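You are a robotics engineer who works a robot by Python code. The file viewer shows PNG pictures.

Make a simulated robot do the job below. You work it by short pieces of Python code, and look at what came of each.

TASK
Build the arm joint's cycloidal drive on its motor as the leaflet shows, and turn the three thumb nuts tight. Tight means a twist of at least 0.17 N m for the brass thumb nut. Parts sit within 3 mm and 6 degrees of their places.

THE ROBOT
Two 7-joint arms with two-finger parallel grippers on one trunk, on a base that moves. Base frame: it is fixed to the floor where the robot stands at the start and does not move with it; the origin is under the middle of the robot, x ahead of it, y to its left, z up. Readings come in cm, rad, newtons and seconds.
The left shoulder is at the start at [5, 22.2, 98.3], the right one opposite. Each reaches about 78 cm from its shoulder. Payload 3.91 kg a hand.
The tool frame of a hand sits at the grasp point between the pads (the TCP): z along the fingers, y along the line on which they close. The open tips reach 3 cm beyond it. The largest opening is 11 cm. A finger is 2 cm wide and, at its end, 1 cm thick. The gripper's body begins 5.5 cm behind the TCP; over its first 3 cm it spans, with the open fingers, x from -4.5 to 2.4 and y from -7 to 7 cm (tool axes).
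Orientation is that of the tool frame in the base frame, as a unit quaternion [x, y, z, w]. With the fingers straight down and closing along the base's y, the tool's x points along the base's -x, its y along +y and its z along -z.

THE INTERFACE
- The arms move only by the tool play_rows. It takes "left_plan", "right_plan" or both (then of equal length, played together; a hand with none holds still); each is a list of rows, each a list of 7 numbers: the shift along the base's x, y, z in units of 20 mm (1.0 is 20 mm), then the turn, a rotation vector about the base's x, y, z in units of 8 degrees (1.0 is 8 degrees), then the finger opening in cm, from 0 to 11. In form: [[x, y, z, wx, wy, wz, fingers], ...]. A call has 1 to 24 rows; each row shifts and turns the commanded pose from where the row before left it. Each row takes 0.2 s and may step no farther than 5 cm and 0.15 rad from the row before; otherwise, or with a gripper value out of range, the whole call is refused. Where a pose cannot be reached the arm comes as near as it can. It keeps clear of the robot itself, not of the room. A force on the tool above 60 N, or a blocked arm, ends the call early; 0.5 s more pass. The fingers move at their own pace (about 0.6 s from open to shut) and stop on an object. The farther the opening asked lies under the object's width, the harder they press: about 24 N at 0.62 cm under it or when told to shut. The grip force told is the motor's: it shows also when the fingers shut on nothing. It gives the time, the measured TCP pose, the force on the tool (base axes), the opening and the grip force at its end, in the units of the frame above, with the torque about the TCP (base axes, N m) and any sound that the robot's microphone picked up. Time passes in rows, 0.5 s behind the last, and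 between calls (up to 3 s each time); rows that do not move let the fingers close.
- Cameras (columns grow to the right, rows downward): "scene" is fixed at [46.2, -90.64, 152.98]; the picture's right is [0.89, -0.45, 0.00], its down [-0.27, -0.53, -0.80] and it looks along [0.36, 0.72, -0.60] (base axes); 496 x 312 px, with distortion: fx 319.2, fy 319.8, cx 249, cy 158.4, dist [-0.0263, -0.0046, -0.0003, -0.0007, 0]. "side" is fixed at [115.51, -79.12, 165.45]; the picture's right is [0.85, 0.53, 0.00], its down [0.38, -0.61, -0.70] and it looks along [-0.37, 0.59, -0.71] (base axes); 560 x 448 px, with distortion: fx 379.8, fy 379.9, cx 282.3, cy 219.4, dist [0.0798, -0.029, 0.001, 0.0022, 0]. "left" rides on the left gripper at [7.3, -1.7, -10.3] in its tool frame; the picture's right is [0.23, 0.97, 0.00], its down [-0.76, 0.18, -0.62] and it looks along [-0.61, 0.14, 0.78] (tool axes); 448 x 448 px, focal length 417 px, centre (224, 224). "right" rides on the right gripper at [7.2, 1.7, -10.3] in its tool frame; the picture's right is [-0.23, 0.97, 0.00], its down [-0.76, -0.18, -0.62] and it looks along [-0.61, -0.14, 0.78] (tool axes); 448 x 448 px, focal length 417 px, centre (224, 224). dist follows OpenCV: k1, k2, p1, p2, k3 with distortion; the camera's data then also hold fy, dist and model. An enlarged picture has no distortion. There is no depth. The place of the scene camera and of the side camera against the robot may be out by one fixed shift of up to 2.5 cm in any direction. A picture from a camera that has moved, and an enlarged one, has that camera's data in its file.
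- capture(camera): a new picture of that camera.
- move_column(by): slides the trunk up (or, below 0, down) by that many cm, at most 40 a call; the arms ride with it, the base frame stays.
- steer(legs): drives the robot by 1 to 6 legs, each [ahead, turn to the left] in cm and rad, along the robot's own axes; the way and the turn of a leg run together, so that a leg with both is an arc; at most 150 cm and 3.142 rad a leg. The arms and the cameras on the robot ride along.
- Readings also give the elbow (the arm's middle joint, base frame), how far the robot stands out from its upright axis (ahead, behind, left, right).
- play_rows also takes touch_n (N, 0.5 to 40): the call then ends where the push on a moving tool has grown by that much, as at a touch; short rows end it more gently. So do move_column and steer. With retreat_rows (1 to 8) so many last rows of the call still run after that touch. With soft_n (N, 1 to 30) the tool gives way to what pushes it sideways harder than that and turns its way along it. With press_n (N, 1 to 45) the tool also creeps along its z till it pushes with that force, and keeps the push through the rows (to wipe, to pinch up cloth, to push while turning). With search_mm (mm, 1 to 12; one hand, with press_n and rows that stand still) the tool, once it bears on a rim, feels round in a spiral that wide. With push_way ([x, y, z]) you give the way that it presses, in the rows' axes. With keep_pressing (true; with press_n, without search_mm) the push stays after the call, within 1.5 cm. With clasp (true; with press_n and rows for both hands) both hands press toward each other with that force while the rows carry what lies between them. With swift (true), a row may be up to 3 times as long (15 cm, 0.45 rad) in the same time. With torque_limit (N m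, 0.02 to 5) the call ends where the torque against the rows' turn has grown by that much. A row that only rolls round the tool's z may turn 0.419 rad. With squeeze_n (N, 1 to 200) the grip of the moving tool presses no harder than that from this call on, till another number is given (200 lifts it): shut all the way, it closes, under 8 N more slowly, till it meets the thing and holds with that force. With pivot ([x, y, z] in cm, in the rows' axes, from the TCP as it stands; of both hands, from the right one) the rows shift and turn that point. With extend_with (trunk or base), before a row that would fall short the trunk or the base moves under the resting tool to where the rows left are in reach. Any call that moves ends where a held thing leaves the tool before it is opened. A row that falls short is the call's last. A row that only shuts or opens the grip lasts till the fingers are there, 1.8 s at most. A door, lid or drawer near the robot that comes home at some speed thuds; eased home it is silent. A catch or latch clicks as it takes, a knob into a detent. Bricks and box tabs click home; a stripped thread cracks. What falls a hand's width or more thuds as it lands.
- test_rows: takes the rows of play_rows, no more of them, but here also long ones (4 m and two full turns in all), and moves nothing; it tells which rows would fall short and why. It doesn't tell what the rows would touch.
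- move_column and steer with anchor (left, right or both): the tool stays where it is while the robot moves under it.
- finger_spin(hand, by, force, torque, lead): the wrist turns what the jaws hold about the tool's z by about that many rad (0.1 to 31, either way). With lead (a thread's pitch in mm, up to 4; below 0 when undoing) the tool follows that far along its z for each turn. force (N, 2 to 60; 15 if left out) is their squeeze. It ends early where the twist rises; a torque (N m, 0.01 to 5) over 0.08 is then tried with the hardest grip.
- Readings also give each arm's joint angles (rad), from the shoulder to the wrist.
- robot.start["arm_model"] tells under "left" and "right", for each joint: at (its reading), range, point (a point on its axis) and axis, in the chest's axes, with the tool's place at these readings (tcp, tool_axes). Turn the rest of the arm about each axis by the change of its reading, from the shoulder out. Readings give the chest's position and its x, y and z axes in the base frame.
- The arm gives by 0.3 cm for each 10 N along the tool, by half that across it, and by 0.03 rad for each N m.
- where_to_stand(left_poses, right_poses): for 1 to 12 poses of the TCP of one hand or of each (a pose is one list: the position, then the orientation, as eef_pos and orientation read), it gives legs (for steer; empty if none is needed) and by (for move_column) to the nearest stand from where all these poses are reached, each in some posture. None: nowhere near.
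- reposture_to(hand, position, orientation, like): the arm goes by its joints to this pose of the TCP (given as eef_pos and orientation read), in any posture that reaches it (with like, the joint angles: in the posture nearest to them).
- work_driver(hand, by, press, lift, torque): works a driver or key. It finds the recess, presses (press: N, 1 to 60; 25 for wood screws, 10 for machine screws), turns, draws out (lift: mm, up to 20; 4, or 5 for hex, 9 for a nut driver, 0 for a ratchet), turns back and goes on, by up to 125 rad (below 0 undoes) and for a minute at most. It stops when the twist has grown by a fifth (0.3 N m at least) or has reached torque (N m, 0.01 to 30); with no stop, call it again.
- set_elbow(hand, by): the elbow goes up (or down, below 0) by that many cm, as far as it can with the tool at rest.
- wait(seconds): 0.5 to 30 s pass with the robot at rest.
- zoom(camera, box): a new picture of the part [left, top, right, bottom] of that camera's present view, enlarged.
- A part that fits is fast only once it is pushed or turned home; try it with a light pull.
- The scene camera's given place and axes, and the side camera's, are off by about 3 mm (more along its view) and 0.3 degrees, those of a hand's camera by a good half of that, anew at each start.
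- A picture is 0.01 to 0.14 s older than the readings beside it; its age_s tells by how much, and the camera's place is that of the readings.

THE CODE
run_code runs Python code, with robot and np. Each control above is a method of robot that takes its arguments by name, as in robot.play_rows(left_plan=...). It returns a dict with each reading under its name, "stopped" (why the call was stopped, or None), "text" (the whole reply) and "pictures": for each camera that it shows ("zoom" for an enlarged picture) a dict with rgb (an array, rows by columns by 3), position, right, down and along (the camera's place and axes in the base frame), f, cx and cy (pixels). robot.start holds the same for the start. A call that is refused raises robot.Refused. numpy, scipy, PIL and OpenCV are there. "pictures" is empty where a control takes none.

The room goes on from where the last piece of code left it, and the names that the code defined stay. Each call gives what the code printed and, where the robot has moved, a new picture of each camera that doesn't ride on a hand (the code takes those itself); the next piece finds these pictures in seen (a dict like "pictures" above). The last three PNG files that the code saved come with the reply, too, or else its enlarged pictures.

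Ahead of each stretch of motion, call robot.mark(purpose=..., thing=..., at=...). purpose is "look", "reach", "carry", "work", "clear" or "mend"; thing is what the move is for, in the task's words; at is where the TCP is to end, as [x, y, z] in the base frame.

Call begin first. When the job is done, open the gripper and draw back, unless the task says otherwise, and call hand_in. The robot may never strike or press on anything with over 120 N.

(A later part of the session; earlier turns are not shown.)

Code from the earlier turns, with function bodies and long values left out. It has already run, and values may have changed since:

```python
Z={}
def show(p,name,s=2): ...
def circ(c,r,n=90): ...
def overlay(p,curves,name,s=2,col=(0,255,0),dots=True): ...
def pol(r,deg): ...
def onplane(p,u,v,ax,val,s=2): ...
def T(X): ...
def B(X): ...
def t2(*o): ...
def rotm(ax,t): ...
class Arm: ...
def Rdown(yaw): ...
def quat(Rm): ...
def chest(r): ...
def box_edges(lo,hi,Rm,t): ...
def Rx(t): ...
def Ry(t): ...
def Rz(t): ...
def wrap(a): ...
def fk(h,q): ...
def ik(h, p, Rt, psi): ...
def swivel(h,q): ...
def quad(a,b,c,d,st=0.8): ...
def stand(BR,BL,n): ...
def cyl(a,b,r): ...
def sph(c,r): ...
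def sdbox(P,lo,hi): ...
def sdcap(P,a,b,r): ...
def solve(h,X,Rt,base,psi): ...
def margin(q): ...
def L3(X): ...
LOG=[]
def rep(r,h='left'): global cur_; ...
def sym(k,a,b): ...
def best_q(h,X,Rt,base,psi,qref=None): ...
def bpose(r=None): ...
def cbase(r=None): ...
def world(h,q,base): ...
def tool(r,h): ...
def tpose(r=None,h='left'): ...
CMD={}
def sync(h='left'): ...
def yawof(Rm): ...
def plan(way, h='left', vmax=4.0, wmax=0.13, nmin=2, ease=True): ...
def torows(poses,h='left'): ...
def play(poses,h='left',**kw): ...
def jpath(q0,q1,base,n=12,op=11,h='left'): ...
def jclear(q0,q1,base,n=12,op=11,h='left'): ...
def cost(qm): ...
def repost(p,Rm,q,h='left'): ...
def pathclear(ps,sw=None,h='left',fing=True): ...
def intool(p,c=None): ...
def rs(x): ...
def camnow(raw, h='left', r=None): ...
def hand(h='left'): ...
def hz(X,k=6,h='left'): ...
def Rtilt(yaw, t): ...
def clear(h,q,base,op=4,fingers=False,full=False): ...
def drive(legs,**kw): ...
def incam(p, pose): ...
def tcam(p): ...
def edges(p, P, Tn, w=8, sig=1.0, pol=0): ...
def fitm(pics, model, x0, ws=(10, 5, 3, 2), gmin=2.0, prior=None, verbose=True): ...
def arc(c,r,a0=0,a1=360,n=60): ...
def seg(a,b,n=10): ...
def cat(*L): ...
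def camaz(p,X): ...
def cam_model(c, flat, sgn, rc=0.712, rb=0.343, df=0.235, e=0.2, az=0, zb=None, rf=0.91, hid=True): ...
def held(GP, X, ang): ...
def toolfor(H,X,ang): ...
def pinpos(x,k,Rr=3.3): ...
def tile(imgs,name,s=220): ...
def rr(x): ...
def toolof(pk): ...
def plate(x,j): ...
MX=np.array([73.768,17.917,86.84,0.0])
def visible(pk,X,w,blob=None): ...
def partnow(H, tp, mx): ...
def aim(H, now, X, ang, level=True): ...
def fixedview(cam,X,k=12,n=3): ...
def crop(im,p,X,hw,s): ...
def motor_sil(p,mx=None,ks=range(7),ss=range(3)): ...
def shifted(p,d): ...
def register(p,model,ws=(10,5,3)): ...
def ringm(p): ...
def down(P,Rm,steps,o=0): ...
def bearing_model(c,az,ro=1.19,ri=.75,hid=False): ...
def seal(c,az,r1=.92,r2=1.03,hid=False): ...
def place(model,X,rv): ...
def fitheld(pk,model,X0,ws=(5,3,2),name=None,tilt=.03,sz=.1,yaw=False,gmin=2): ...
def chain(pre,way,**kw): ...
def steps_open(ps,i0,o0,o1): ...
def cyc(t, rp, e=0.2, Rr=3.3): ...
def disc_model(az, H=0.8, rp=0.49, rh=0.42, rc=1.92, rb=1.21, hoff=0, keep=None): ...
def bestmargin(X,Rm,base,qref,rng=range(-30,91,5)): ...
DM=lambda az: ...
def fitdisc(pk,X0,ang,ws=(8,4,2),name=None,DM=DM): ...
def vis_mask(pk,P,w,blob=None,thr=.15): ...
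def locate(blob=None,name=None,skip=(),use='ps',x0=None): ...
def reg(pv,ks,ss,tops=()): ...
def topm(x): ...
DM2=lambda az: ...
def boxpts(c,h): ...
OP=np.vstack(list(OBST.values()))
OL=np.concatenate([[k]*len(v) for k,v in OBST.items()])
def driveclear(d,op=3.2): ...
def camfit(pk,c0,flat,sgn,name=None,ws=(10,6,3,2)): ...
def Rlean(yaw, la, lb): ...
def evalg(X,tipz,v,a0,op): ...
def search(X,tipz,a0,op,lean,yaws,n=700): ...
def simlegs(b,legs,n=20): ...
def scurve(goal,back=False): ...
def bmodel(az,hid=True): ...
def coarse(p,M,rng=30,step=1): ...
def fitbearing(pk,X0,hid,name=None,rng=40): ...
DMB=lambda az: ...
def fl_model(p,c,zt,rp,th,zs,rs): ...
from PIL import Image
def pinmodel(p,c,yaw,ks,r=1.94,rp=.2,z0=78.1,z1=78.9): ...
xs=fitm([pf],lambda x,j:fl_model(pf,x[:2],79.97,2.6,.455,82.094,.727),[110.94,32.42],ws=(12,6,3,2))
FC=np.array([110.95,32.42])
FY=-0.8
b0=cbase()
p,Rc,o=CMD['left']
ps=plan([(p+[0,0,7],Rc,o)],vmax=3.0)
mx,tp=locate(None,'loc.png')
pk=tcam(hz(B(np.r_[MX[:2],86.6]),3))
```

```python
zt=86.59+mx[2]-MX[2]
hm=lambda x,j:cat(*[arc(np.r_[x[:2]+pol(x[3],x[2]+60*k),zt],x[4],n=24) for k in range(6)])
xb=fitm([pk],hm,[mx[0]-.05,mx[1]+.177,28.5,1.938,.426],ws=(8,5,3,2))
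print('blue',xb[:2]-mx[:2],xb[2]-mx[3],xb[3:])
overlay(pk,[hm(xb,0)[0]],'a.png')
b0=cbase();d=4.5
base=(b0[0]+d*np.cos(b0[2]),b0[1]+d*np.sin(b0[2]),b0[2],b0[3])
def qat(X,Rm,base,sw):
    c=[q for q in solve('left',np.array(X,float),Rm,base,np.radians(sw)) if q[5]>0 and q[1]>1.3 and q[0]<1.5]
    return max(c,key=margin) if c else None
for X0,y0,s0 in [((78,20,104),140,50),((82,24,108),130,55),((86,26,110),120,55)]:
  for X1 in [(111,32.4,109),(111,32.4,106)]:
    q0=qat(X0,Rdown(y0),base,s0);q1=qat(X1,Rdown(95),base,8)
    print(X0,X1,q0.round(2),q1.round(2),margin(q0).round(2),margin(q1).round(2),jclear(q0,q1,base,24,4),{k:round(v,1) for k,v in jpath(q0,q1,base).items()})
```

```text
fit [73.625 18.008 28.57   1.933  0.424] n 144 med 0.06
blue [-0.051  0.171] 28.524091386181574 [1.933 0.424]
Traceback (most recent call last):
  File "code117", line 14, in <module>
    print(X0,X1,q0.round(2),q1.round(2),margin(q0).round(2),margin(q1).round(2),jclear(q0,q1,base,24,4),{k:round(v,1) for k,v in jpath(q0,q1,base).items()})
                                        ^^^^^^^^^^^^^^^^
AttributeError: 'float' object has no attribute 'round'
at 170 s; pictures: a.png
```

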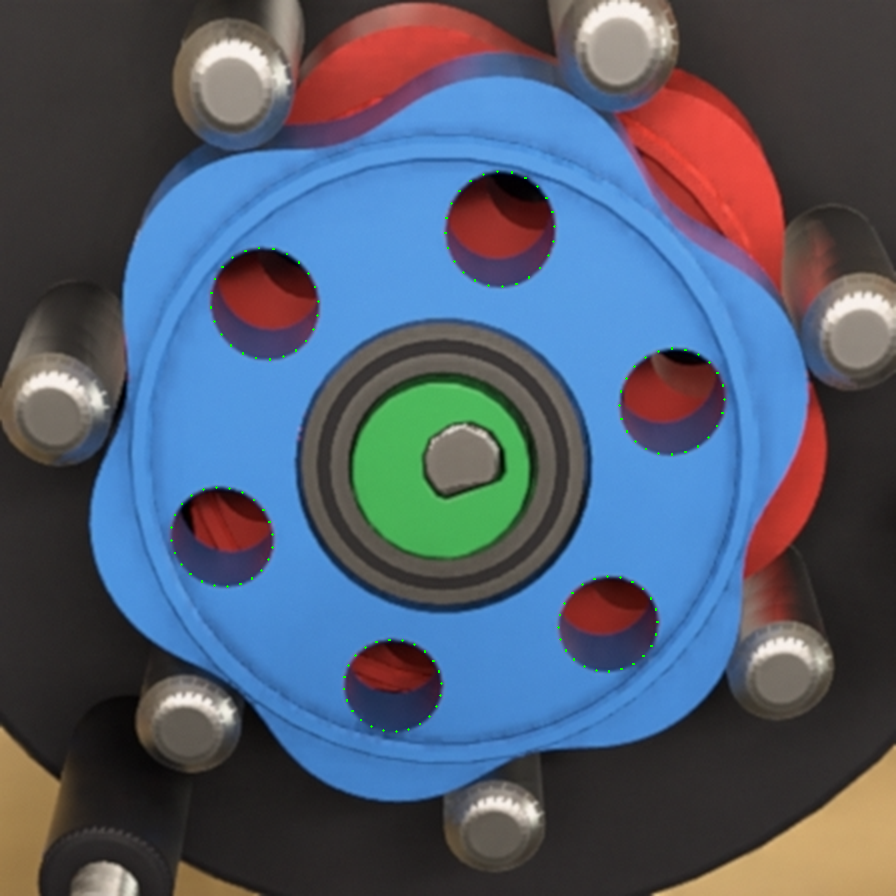

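```python
for X0,y0,s0 in [((78,20,104),140,50),((82,24,108),130,55),((86,26,110),120,55),((90,28,111),115,60)]:
  for X1 in [(111,32.4,109),(111,32.4,106),(111,32.4,112)]:
    q0=qat(X0,Rdown(y0),base,s0);q1=qat(X1,Rdown(95),base,8)
    print(X0,X1,q0.round(2),q1.round(2),round(margin(q0),2),round(margin(q1),2),jclear(q0,q1,base,24,4),{k:round(float(v),1) for k,v in jpath(q0,q1,base).items()})
Image.fromarray(seen['scene']['rgb']).save('scene.png')
```

```text
(78, 20, 104) (111, 32.4, 109) [ 0.21  2.3  -0.41  2.34 -1.08  1.02  1.21] [-0.12  2.36 -1.21  1.2  -0.15  1.16 -1.23] 0.17 0.21 (-0.9723717665161193, 'fing:P') {'tilt': 12.6, 'dev': 4.6, 'sink': 1.8, 'len': 37.2}
(78, 20, 104) (111, 32.4, 106) [ 0.21  2.3  -0.41  2.34 -1.08  1.02  1.21] [-0.13  2.31 -1.2   1.23 -0.16  1.09 -1.23] 0.17 0.25 (-0.9969517844312535, 'fing:P') {'tilt': 12.6, 'dev': 4.4, 'sink': 2.8, 'len': 36.8}
(78, 20, 104) (111, 32.4, 112) [ 0.21  2.3  -0.41  2.34 -1.08  1.02  1.21] [-0.11  2.39 -1.21  1.15 -0.14  1.24 -1.24] 0.17 0.18 (-0.9661234260296504, 'fing:P') {'tilt': 12.7, 'dev': 4.8, 'sink': 1.1, 'len': 37.9}
(82, 24, 108) (111, 32.4, 109) [ 0.53  2.39 -0.64  2.31 -0.99  1.18  0.78] [-0.12  2.36 -1.21  1.2  -0.15  1.16 -1.23] 0.17 0.21 (-0.9847179356676569, 'fing:P') {'tilt': 13.3, 'dev': 3.6, 'sink': 2.7, 'len': 31.3}
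(82, 24, 108) (111, 32.4, 106) [ 0.53  2.39 -0.64  2.31 -0.99  1.18  0.78] [-0.13  2.31 -1.2   1.23 -0.16  1.09 -1.23] 0.17 0.25 (-0.9988366292416199, 'fing:P') {'tilt': 13.5, 'dev': 3.7, 'sink': 2.2, 'len': 31.5}
(82, 24, 108) (111, 32.4, 112) [ 0.53  2.39 -0.64  2.31 -0.99  1.18  0.78] [-0.11  2.39 -1.21  1.15 -0.14  1.24 -1.24] 0.17 0.18 (-0.8016140765658542, 'fing:P') {'tilt': 13.2, 'dev': 3.6, 'sink': 1.5, 'len': 31.6}
(86, 26, 110) (111, 32.4, 109) [ 0.6   2.47 -0.75  2.2  -0.94  1.24  0.4 ] [-0.12  2.36 -1.21  1.2  -0.15  1.16 -1.23] 0.1 0.21 (-0.8147315611935904, 'fing:P') {'tilt': 11.6, 'dev': 2.7, 'sink': 2.0, 'len': 26.6}
(86, 26, 110) (111, 32.4, 106) [ 0.6   2.47 -0.75  2.2  -0.94  1.24  0.4 ] [-0.13  2.31 -1.2   1.23 -0.16  1.09 -1.23] 0.1 0.25 (-0.9555517180147702, 'fing:P') {'tilt': 11.8, 'dev': 3.0, 'sink': 0.9, 'len': 27.0}
(86, 26, 110) (111, 32.4, 112) [ 0.6   2.47 -0.75  2.2  -0.94  1.24  0.4 ] [-0.11  2.39 -1.21  1.15 -0.14  1.24 -1.24] 0.1 0.18 (0.29124820912998184, 'fing:P') {'tilt': 11.5, 'dev': 2.7, 'sink': 1.6, 'len': 26.6}
(90, 28, 111) (111, 32.4, 109) [ 0.7   2.45 -0.85  2.09 -0.98  1.33  0.18] [-0.12  2.36 -1.21  1.2  -0.15  1.16 -1.23] 0.12 0.21 (-0.15046761374767215, 'fing:P') {'tilt': 11.5, 'dev': 2.3, 'sink': 1.3, 'len': 22.2}
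(90, 28, 111) (111, 32.4, 106) [ 0.7   2.45 -0.85  2.09 -0.98  1.33  0.18] [-0.13  2.31 -1.2   1.23 -0.16  1.09 -1.23] 0.12 0.25 (-0.9688164966307228, 'fing:P') {'tilt': 11.6, 'dev': 2.6, 'sink': 0.4, 'len': 22.8}
(90, 28, 111) (111, 32.4, 112) [ 0.7   2.45 -0.85  2.09 -0.98  1.33  0.18] [-0.11  2.39 -1.21  1.15 -0.14  1.24 -1.24] 0.12 0.18 (1.0269815603550438, 'fing:P') {'tilt': 11.4, 'dev': 2.3, 'sink': 1.8, 'len': 22.1}
at 170 s; pictures: scene.png
```

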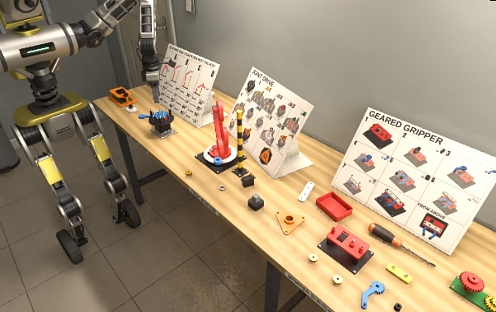

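```python
d=4.5;b0=cbase();sh=d*np.array([np.cos(b0[2]),np.sin(b0[2]),0])
H0=np.r_[FC,109]-sh
way=[((78,21,104),Rdown(140),5),((90,28,110),Rdown(118),4),((101,33.5,110.3),Rdown(102),4),(H0,Rdown(95),4)]
ps=steps_open(plan(way),2,5.95,4.0)
pathclear(ps,(45,55,65,72));print(len(ps))
t=robot.test_rows(left_plan=torows(ps));print(t['text'][:300])
robot.mark(purpose='reach',thing='white output flange',at=[float(v) for v in B(np.r_[FC,83.75])])
if 'short' not in t['text'] or 'no row' in t['text'].lower():
    r=play(ps)
```

```text
{45: (2.5, 'fing:P', 0.09), 55: (2.5, 'fing:P', 0.19), 65: (2.5, 'fing:P', 0.27), 72: (2.5, 'fing:P', 0.27)}
14
every row is in reach
t 173.4 stop None | tcp [110.74  36.98 109.08] yaw 94.6 z [-0.001  0.004 -1.   ] F [-0.5, -0.6, 0.7] M [-0.03, -0.01, -0.03] w 4.0 0.0
   q [ 0.728  2.082 -1.002  1.196 -1.15   1.531 -0.764] sw 68 base [39.31 48.89] -86.2 chest [ 39.19  48.52 118.11] [44.4, 29.3, 76.2, 34.0]
    ["left joints allow a turn about the tool's z of: [2.269, -4.712]"]
at 173 s; pictures: scene, side
```

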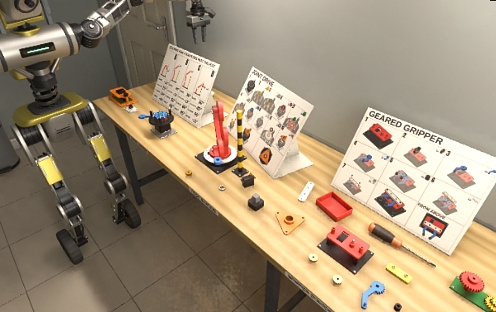

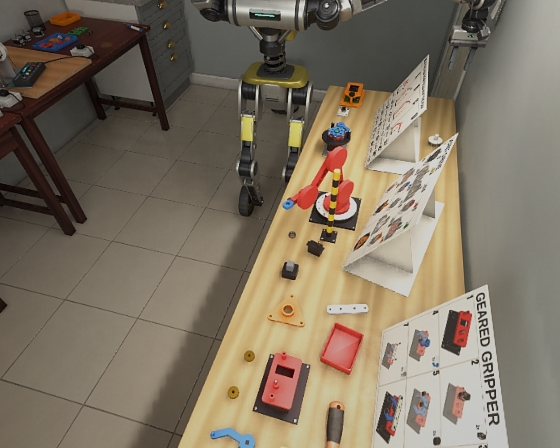

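```python
if driveclear(4.5,4)>2:
    r=drive([(4.5,0)])
    r=rep(robot.set_elbow(hand='left',by=20))
    print(r['text'][-400:])
    ps=plan([(np.r_[FC,98],Rdown(95),4),(np.r_[FC,87.0],Rdown(95),4)])
    pathclear(ps,(0,5,10,15));print(robot.test_rows(left_plan=torows(ps+[(np.r_[FC,83.75],Rdown(95),4)]))['text'])
```

```text
drive clearance (4.972353940059207, 'hand:wall')
t 174.8 stop None | tcp [111.06  32.58 109.14] yaw 94.8 z [-0.001  0.004 -1.   ] F [-0.1, 1.0, -0.2] M [-0.04, -0.02, 0.01] w 4.0 0.1
   q [ 0.728  2.084 -1.002  1.197 -1.15   1.531 -0.759] sw 68 base [39.66 44.19] -86.4 chest [ 39.63  44.21 117.95] [44.4, 29.3, 76.2, 33.9]
t 176.3 stop None | tcp [111.04  32.4  109.03] yaw 94.8 z [ 0.     0.003 -1.   ] F [0.3, -0.4, -0.4] M [0.0, -0.02, 0.03] w 4.0 0.0
   q [ 0.003  2.325 -1.155  1.197 -0.328  1.192 -1.133] sw 18 base [39.67 44.17] -86.4 chest [ 39.61  44.05 117.85] [44.5, 29.3, 76.2, 33.9]
1.0
right_finger_force: 0.0
right_joint angles: [2.424, 0.237, -1.67, 1.093, -0.843, 2.021, -2.155]
right_elbow: [8.41, 21.13, 139.6]
trunk travel left (down, up): [-42.2, 6.1]
robot x, y, heading: [25.77, 53.48, -1.226]
stands out: [44.5, 29.3, 76.2, 33.9]
chest position: [25.75, 53.35, 117.85]
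chest axes: [[0.3402, -0.9403, -0.0003], [0.9403, 0.3402, 0.0002], [0.0, -0.0003, 1.0]]
stops so far: 1
{0: (3.8, 'hand:P', 0.2), 5: (3.8, 'fore:P', 0.21), 10: (3.6, 'fore:P', 0.23), 15: (3.5, 'fore:P', 0.25)}
every row is in reach
at 176 s; pictures: scene, side
```

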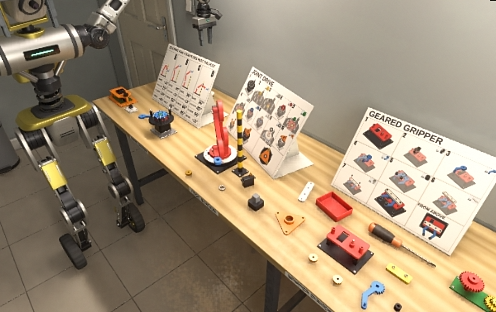

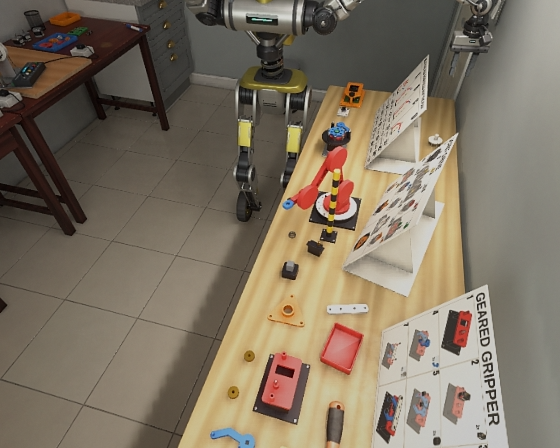

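```python
CMD['left'][0]=np.array(tpose()[0]);
ps=plan([(np.r_[FC,98],Rdown(95),4),(np.r_[FC,87.0],Rdown(95),4)])
r=play(ps)
print(clear('left',np.array(cur_['left_joint angles']),cbase(),4,True,True))
pk=tcam(hz(B(np.r_[FC,80.3]),2.5));Z['fl2']=pk;show(pk,'fl2.png',2)
pathclear([(np.r_[FC,83.75],Rdown(95),4)],(0,5,10,15,20))
```

```text
t 178.3 stop None | tcp [111.    32.53  87.06] yaw 94.8 z [ 0.001 -0.002 -1.   ] F [0.2, 0.3, 0.0] M [-0.02, 0.03, 0.03] w 4.0 0.1
   q [-0.134  1.887 -1.101  1.182 -0.456  0.77  -1.065] sw 18 base [39.67 44.17] -86.4 chest [ 39.49  44.13 118.13] [44.4, 29.3, 76.1, 34.0]
    ["left joints allow a turn about the tool's z of: [2.094, -4.712]"]
{'fore:P': 3.3, 'wrist:P': 4.7, 'hand:wall': 5.1, 'neck:P': 5.2}
{0: (1.9, 'fore:P', 0.41), 5: (1.8, 'fore:P', 0.51), 10: (1.6, 'fore:P', 0.63), 15: (1.5, 'fore:P', 0.75), 20: (1.3, 'fore:P', 0.78)}
at 178 s; pictures: scene, side, fl2.png
```

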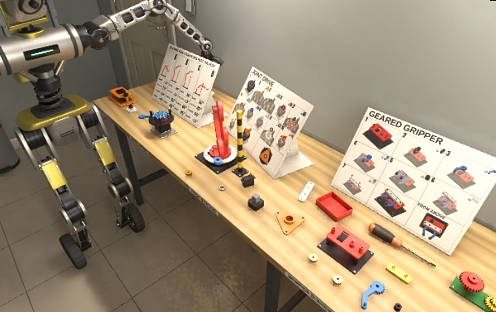

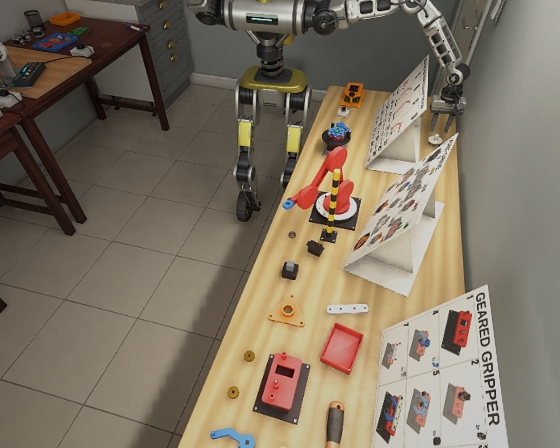

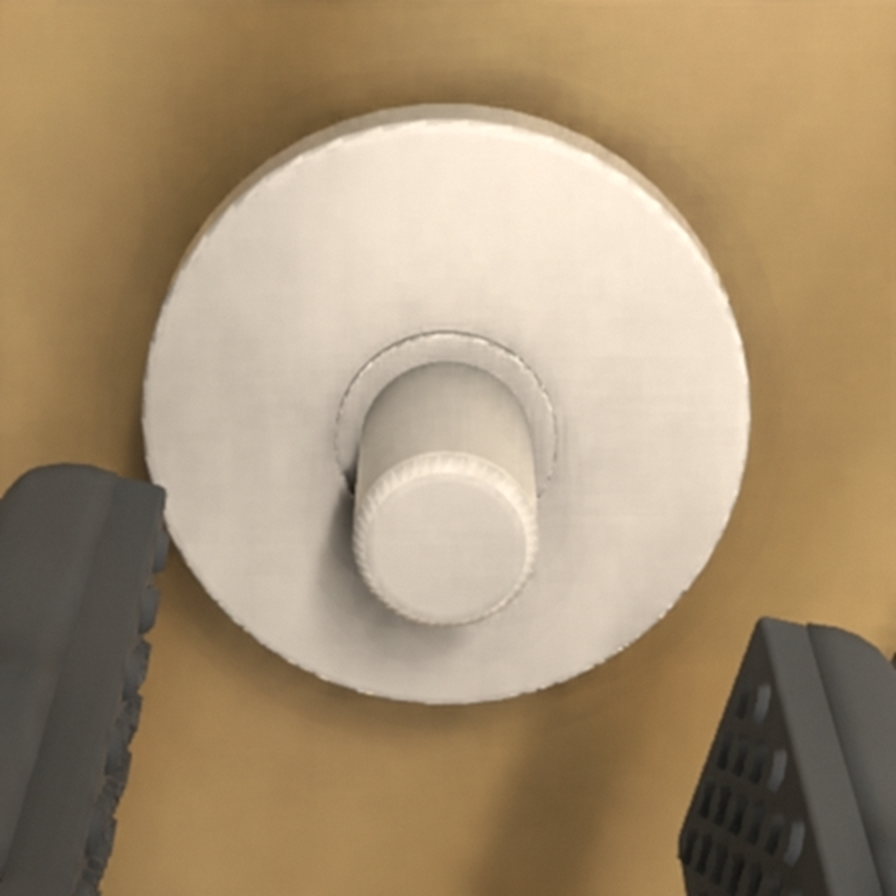

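```python
x2=fitm([pk],lambda x,j:fl_model(pk,x[:2],79.97+x[2],2.6,.455,82.094+x[2],.727),[*FC,0],ws=(12,6,3,2))
overlay(pk,[fl_model(pk,x2[:2],79.97+x2[2],2.6,.455,82.094+x2[2],.727)[0]],'a.png')
print(toolof(pk)[0],CMD['left'][0])
q=np.array(cur_['left_joint angles']);base=cbase();f=fk('left',q);Rb=Rz(base[2]);c=np.array([base[0],base[1],base[3]]);W=c+Rb@f['W'];Rf=Rb@f['Rf'];print(W,Rf.round(2))
bx=[seg(W+Rf@[sx*3.5,sy*3.7,0],W+Rf@[sx*3.5,sy*3.7,22],30)[0] for sx in(-1,1) for sy in(-1,1)]
top=OP[(OL=='P')&(OP[:,2]>104)]
ims=[]
for cam in('side','scene'):
    pv=fixedview(cam,[103,34,107],k=5,n=2);ims.append(overlay(pv,bx+[top[::3]],cam+'_g.png'))
```

```text
fit [110.973  32.437   0.063] n 94 med 0.23
[110.989  32.555  87.071] [110.95  32.42  87.  ]
[110.765  32.573 106.122] [[-0.65 -0.41 -0.64]
 [ 0.29 -0.91  0.29]
 [-0.7   0.    0.72]]
at 178 s; pictures: a.png, side_g.png, scene_g.png
```

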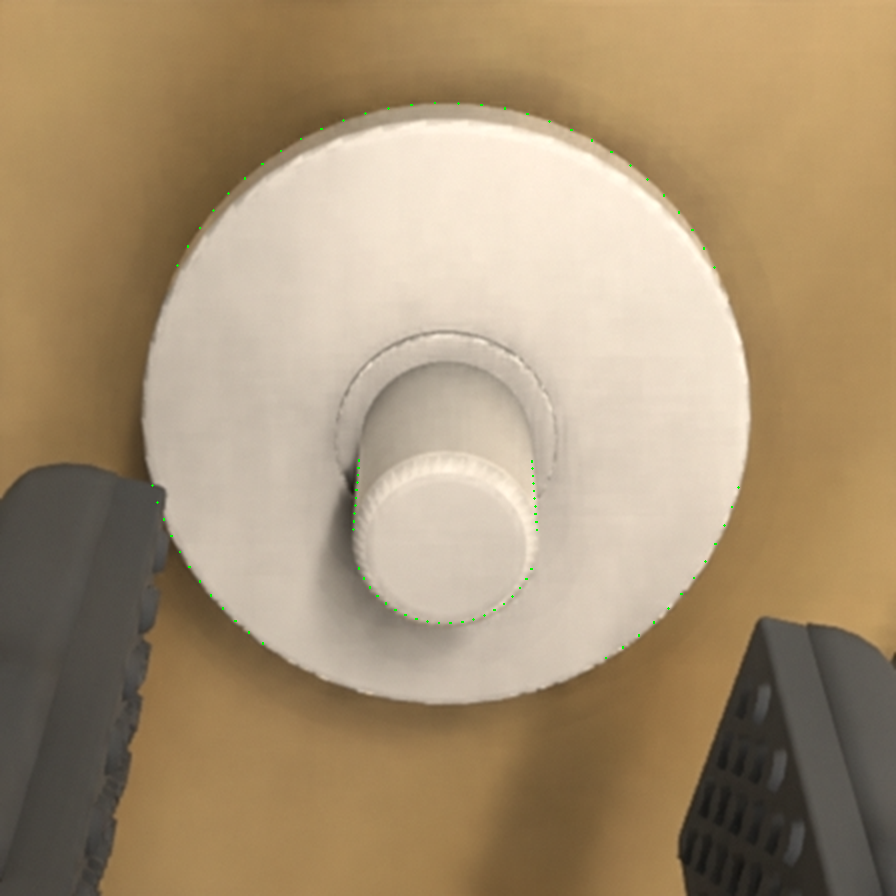

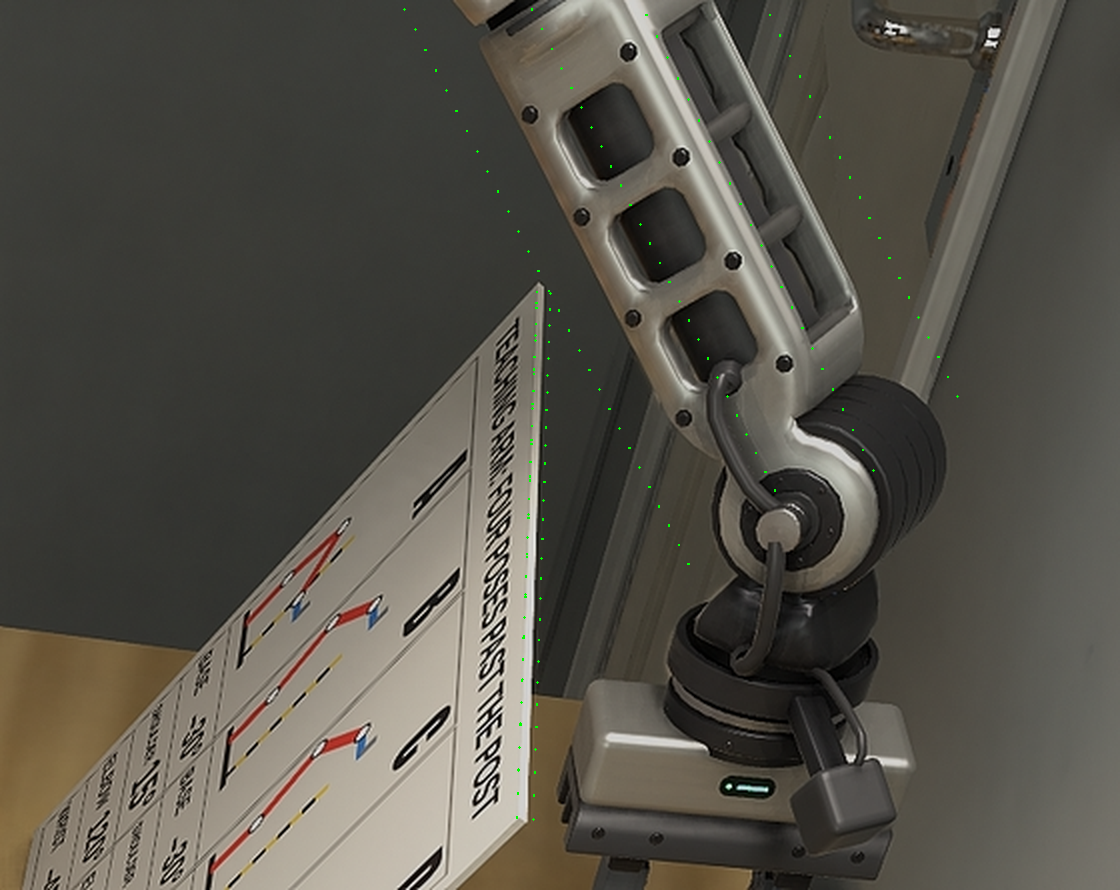

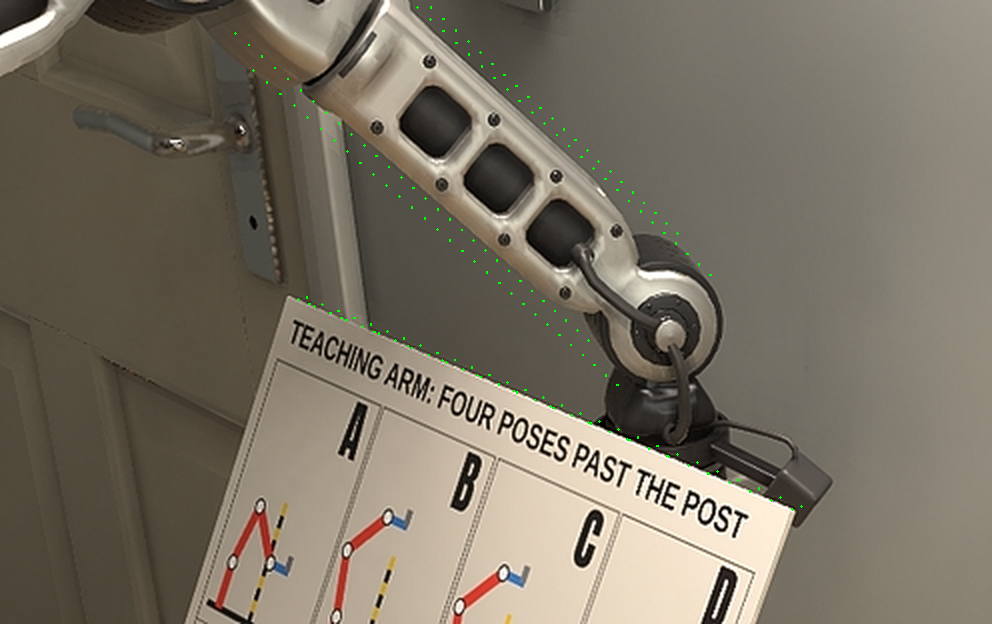

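```python
off=CMD['left'][0]-toolof(pk)[0]
G=np.r_[x2[:2],83.7]+off
ps=plan([(G,Rdown(95),2.8)],vmax=1.6);ps=steps_open(ps,0,4,2.8)
r=play(ps)
pk=tcam(hz(B(np.r_[FC,80.3]),2.2));Z['fl3']=pk
print(toolof(pk)[0]);show(pk,'a.png',2)
```

```text
t 179.9 stop None | tcp [110.92  32.43  83.52] yaw 94.8 z [ 0.001 -0.002 -1.   ] F [0.5, -0.5, 0.0] M [0.0, 0.01, 0.03] w 2.82 0.0
   q [-0.173  1.785 -1.037  1.115 -0.524  0.749 -1.035] sw 21 base [39.67 44.17] -86.4 chest [ 39.48  44.14 118.12] [44.4, 29.3, 76.1, 34.0]
    ["left joints allow a turn about the tool's z of: [2.094, -4.538]"]
[110.926  32.453  83.563]
at 180 s; pictures: scene, side, a.png
```

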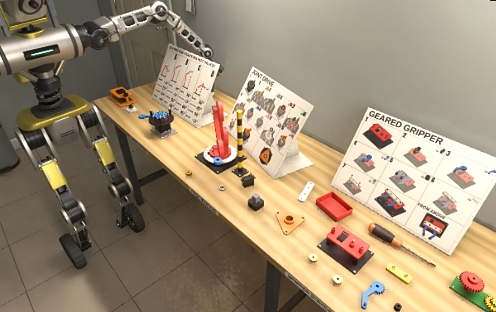

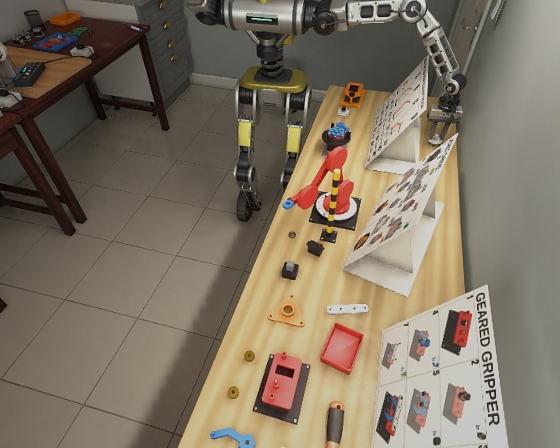

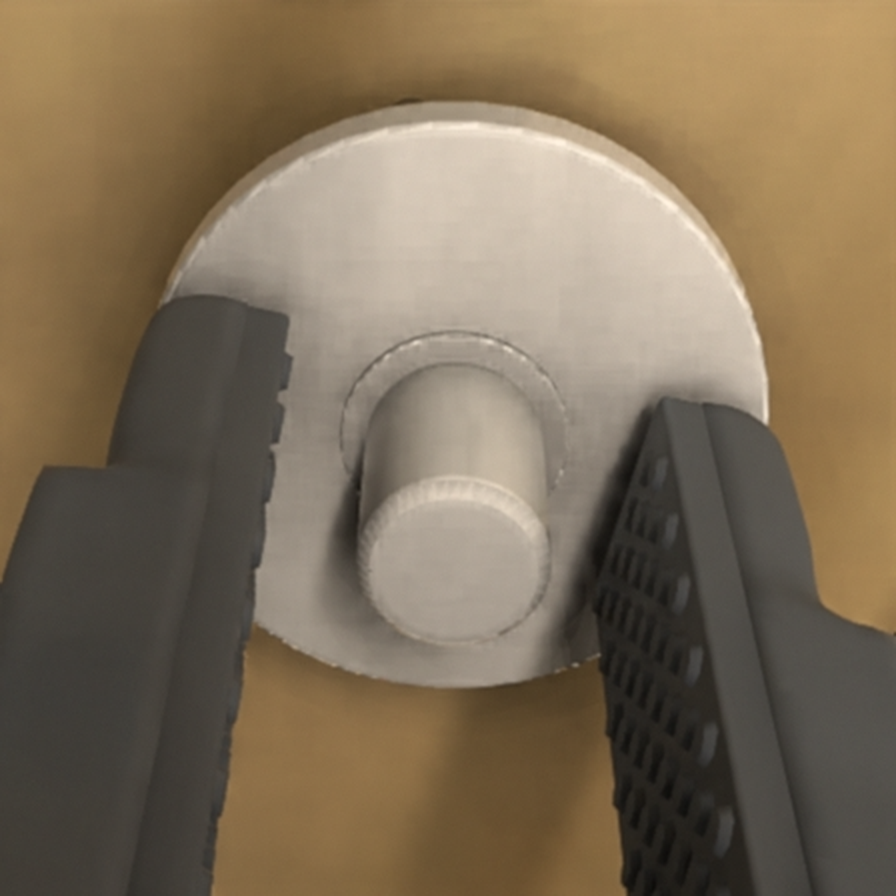

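```python
p,Rc,o=CMD['left']
r=play([(p,Rc,0)],squeeze_n=20)
pk=tcam(hz(B(np.r_[FC,80.3]),2.2));Z['fl4']=pk;GP=toolof(pk);print(GP[0],yawof(GP[1]))
def flm(p,X,Rm,rp=2.6):
    # flange edges in its own frame (origin: centre of the plate's top)
    cl=Rm.T@(np.array(p['position'])-X);az=np.degrees(np.arctan2(cl[1],cl[0]))
    L=[arc((0,0,-.455),rp,az-55,az+55,30),arc((0,0,0),rp,az+75,az+100,8),arc((0,0,0),rp,az+165,az+195,10),arc((0,0,2.124-.12),.727,az+130,az+230,16)]
    for sg in(-90,90):L.append(seg(np.r_[pol(.727,az+sg),.3],np.r_[pol(.727,az+sg),1.8],8))
    M=cat(*L);return M[0]@Rm.T+X,M[1]@Rm.T
x3=fitm([pk],lambda x,j:flm(pk,x[:3],np.eye(3)),[*x2[:2],80.0],ws=(10,6,3,2))
overlay(pk,[flm(pk,x3,np.eye(3))[0],arc(np.r_[x3[:2]+pol(1.937,FY-60),78.05],.2,n=12)[0],arc(np.r_[x3[:2]+pol(1.937,FY-120),78.05],.2,n=12)[0]],'a.png')
HF=held(GP,x3,FY);print(HF[0])
pf2=fixedview('side',[110.94,32.42,79.5],k=14,n=4)
xs2=fitm([pf2],lambda x,j:arc((*x,79.97-.455),2.6,-160,-20,40),xs,ws=(8,4,2))
y3=fitm([pf2],lambda x,j:pinmodel(pf2,xs2,x[0],[4,5],r=1.937,rp=.2,z0=78.2,z1=79.0),[0],ws=(5,3,2),gmin=.7);overlay(pf2,[pinmodel(pf2,xs2,y3[0],range(3,7),z0=78.0,z1=79.)[0]],'b.png')
```

```text
t 181.0 stop None | tcp [110.93  32.43  83.52] yaw 94.8 z [ 0.003 -0.003 -1.   ] F [-0.6, 0.4, -0.2] M [-0.04, 0.01, 0.0] w 1.34 19.8
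   q [-0.171  1.785 -1.037  1.114 -0.524  0.749 -1.037] sw 21 base [39.67 44.17] -86.4 chest [ 39.49  44.13 118.12] [44.4, 29.3, 76.1, 34.0]
    ["left joints allow a turn about the tool's z of: [2.094, -4.538]"]
[110.937  32.45   83.563] 94.76867421419777
fit [110.941  32.427  80.02 ] n 71 med 0.26
[0.01  0.005 3.543]
fit [111.061  32.417] n 40 med 0.11
fit [-0.829] n 32 med 0.1
at 181 s; pictures: scene, side, a.png, b.png
```

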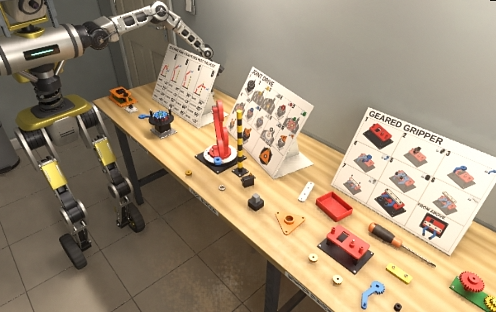

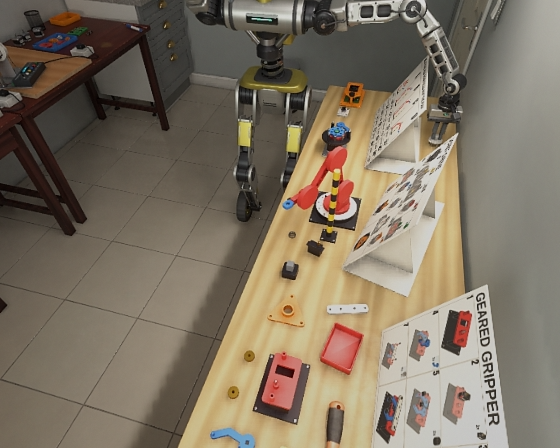

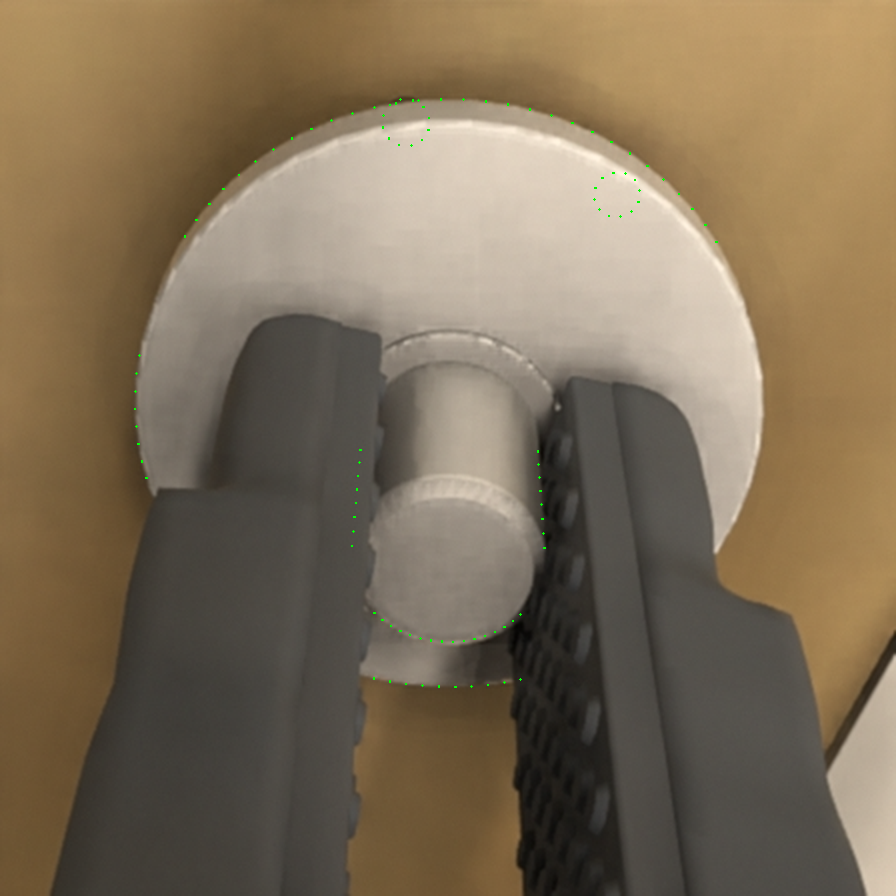

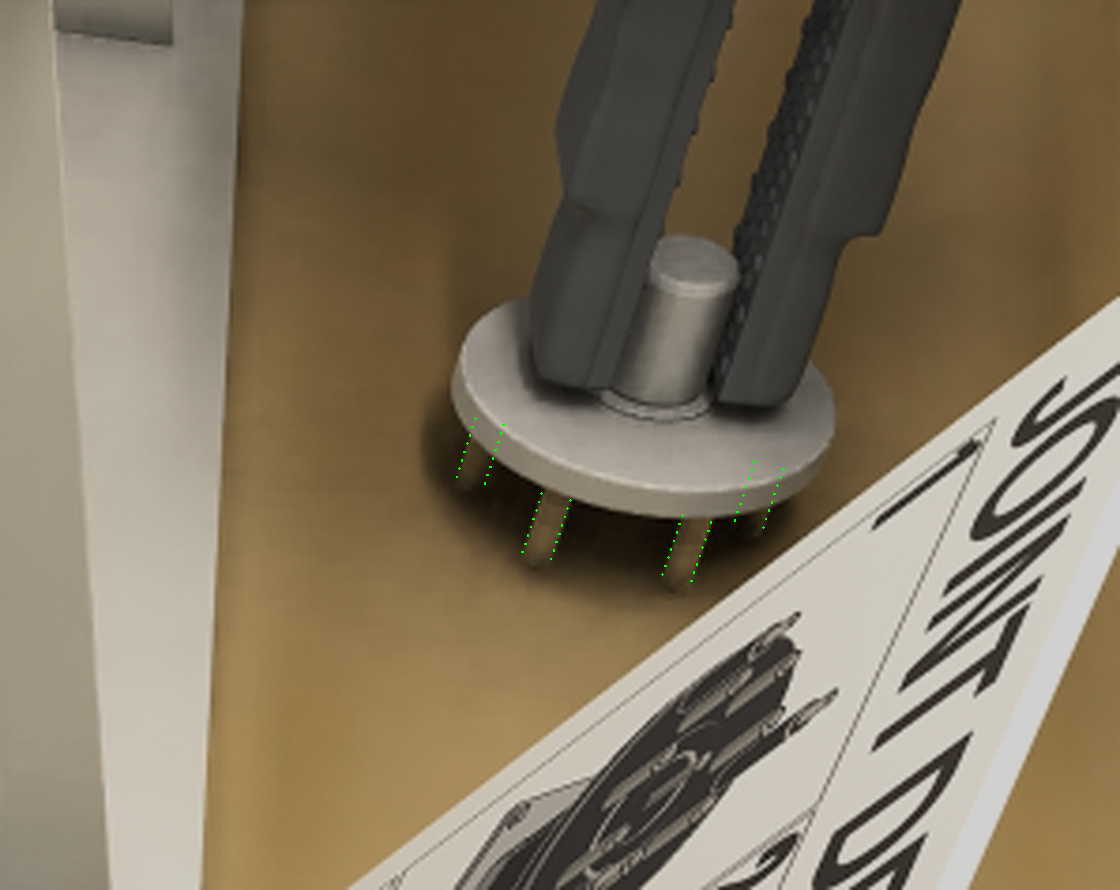

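```python
Ph,Rh=toolfor(HF,np.r_[MX[:2]+[-.09,-.08],90.6],28.2);print(Ph,yawof(Rh))
p,Rc,o=CMD['left']
way=[(p+[0,0,6],Rc,0),(np.r_[p[:2]+[-.5,0],105],Rc,0),((107.5,31.5,112.2),Rdown(97),0),((98,28,113),Rdown(103),0),((88,23.5,109),Rdown(112),0),((77,19,100.5),Rdown(122),0),(Ph,Rh,0)]
ps=plan(way,vmax=4.2);print(len(ps))
# gap of the flange itself to the obstacles
def partclear(ps,H,rad,h0,h1):
    w=(99,'')
    A=[tuple(CMD['left'])]+list(ps)
    for a,b in zip(A,A[1:]):
      for s in (.33,.66,1):
        X=a[0]+(b[0]-a[0])*s+b[1]@H[0];D=(OP-X)@(b[1]@H[1]);d=np.hypot(np.maximum(np.hypot(D[:,0],D[:,1])-rad,0),np.maximum(np.maximum(D[:,2]-h1,h0-D[:,2]),0));i=d.argmin();w=min(w,(round(d[i],1),OL[i],X.round(1).tolist()))
    print('part gap',w)
partclear(ps[:-3],HF,2.6,-2.13,2.1)
pathclear(ps,(20,35,50));t=robot.test_rows(left_plan=torows(ps));print(t['text'])
```

```text
[73.663 17.855 94.143] 123.76867421419777
20
part gap (np.float64(2.5), np.str_('P'), [105.0, 30.7, 109.1])
{20: (2.2, 'fore:P', -1), 35: (1.7, 'fore:P', -1), 50: (1.1, 'fore:P', 0.1)}
every row is in reach
at 181 s; pictures: scene, side
```

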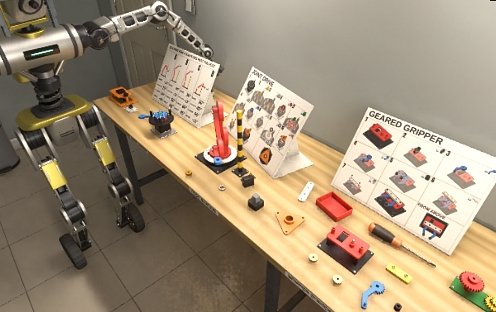

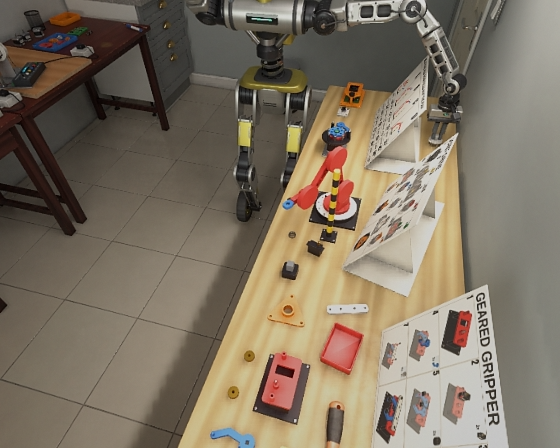

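```python
robot.mark(purpose='carry',thing='white output flange',at=[float(v) for v in B(np.r_[MX[:2],90.7])])
r=play(ps)
mx,tp=locate((HF,2.7,-2.2,0.1),'loc.png')
pk=tcam(hz(B(tp[0]+tp[1]@HF[0]),2.0));tq=toolof(pk);X=tq[0]+tq[1]@HF[0];Rm=tq[1]@HF[1]
x4=fitm([pk],lambda x,j:flm(pk,x[:3],Rm),X,ws=(8,4,2));print('slip',(x4-X).round(3))
overlay(pk,[flm(pk,X,Rm)[0]],'a.png')
now=partnow(HF,tp,mx)
```

```text
t 185.3 stop None | tcp [73.57 17.97 94.09] yaw 123.6 z [ 0.006  0.001 -1.   ] F [-0.3, 0.4, -1.2] M [-0.01, 0.01, 0.0] w 1.34 19.8
   q [-0.38   2.22  -0.117  2.368 -1.48   0.77   1.372] sw 45 base [39.67 44.17] -86.4 chest [ 39.62  44.04 117.9 ] [44.4, 29.3, 53.5, 33.9]
    ["left joints allow a turn about the tool's z of: [4.363, -1.745]"]
rim [73.629 17.903 86.836 -0.   ] 78 motor [73.63  17.865 86.931  0.095] ['p0', 'p4', 'p5', 'p6', 's0', 's2'] [0.2 0.5 0.2 0.3 0.4 0.4]
fit [73.615 17.981 90.619] n 72 med 0.23
slip [ 0.009  0.    -0.019]
part at [-0.024  0.116] z 90.55 ang 27.8 tilt [ 0.    -0.002]
at 185 s; pictures: scene, side, loc.png, a.png
```

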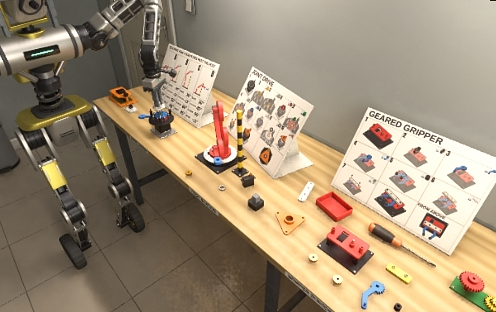

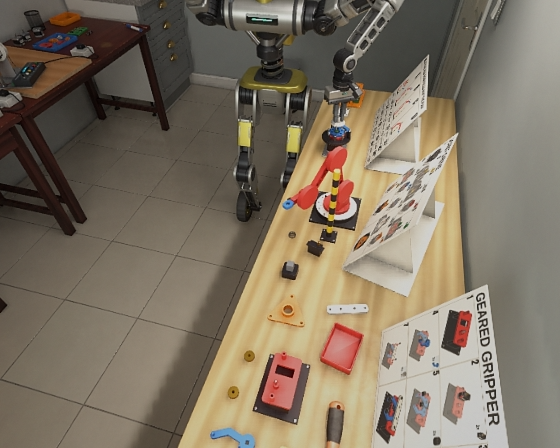

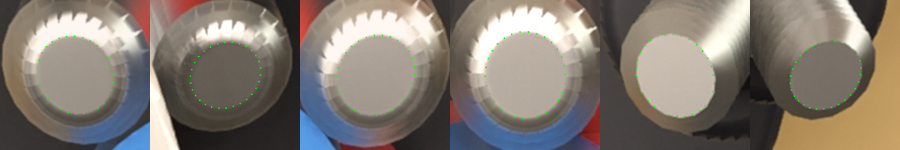

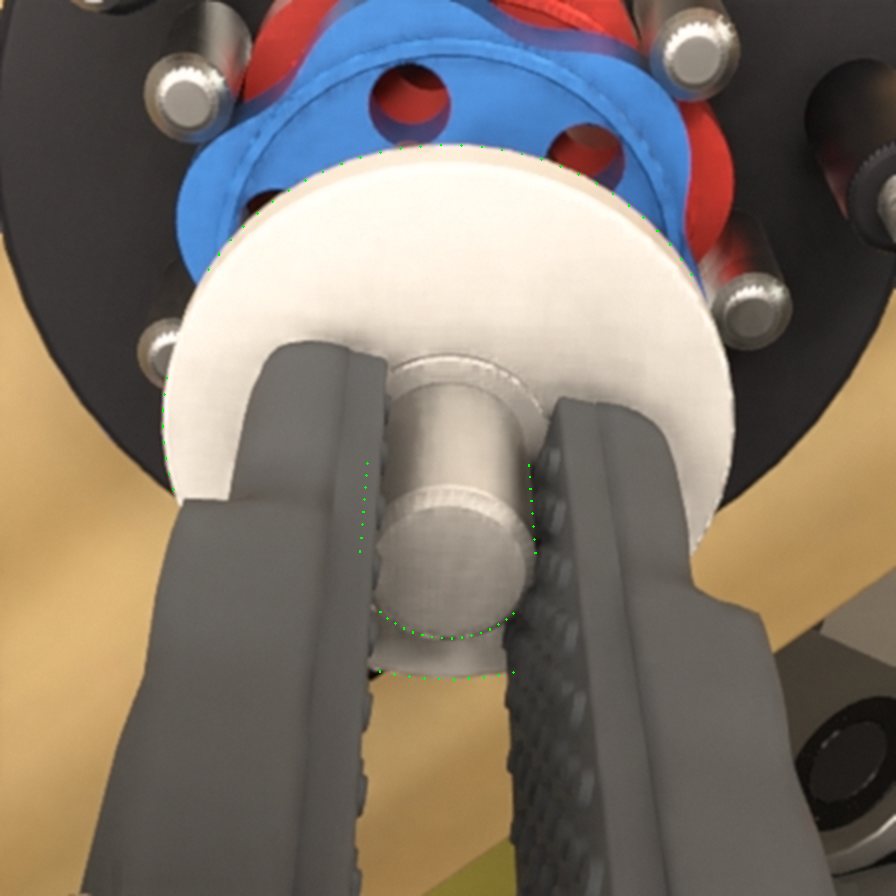

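```python
P,Rn=aim(HF,now,np.r_[MX[:2]+[-.005,.02],88.95],28.2)
r=play(plan([(P,Rn,0)],vmax=.8))
mx,tp=locate((HF,2.7,-2.2,0.1),'loc.png');now=partnow(HF,tp,mx)
pv=fixedview('side',np.r_[MX[:2],87.6],k=14,n=3);show(pv,'a.png',2)
pv2=fixedview('scene',np.r_[MX[:2],87.6],k=14,n=3);show(pv2,'b.png',2)
```

```text
t 186.8 stop None | tcp [73.62 17.79 92.65] yaw 124.0 z [ 0.005 -0.004 -1.   ] F [-0.1, -0.3, -1.2] M [0.01, 0.01, -0.02] w 1.34 20.0
   q [-0.461  2.211 -0.094  2.353 -1.546  0.74   1.428] sw 44 base [39.67 44.17] -86.4 chest [ 39.61  44.05 117.9 ] [44.4, 29.3, 53.7, 33.9]
    ["left joints allow a turn about the tool's z of: [4.363, -1.571]"]
rim [73.706 17.889 86.837 -0.   ] 88 motor [73.7   17.86  86.909  0.084] ['p0', 'p5', 'p6', 's0', 's2'] [0.1 0.4 0.6 0.4 1.7]
part at [-0.007  0.001] z 89.01 ang 28.3 tilt [-0.001  0.   ]
at 187 s; pictures: scene, side, loc.png, a.png, b.png
```

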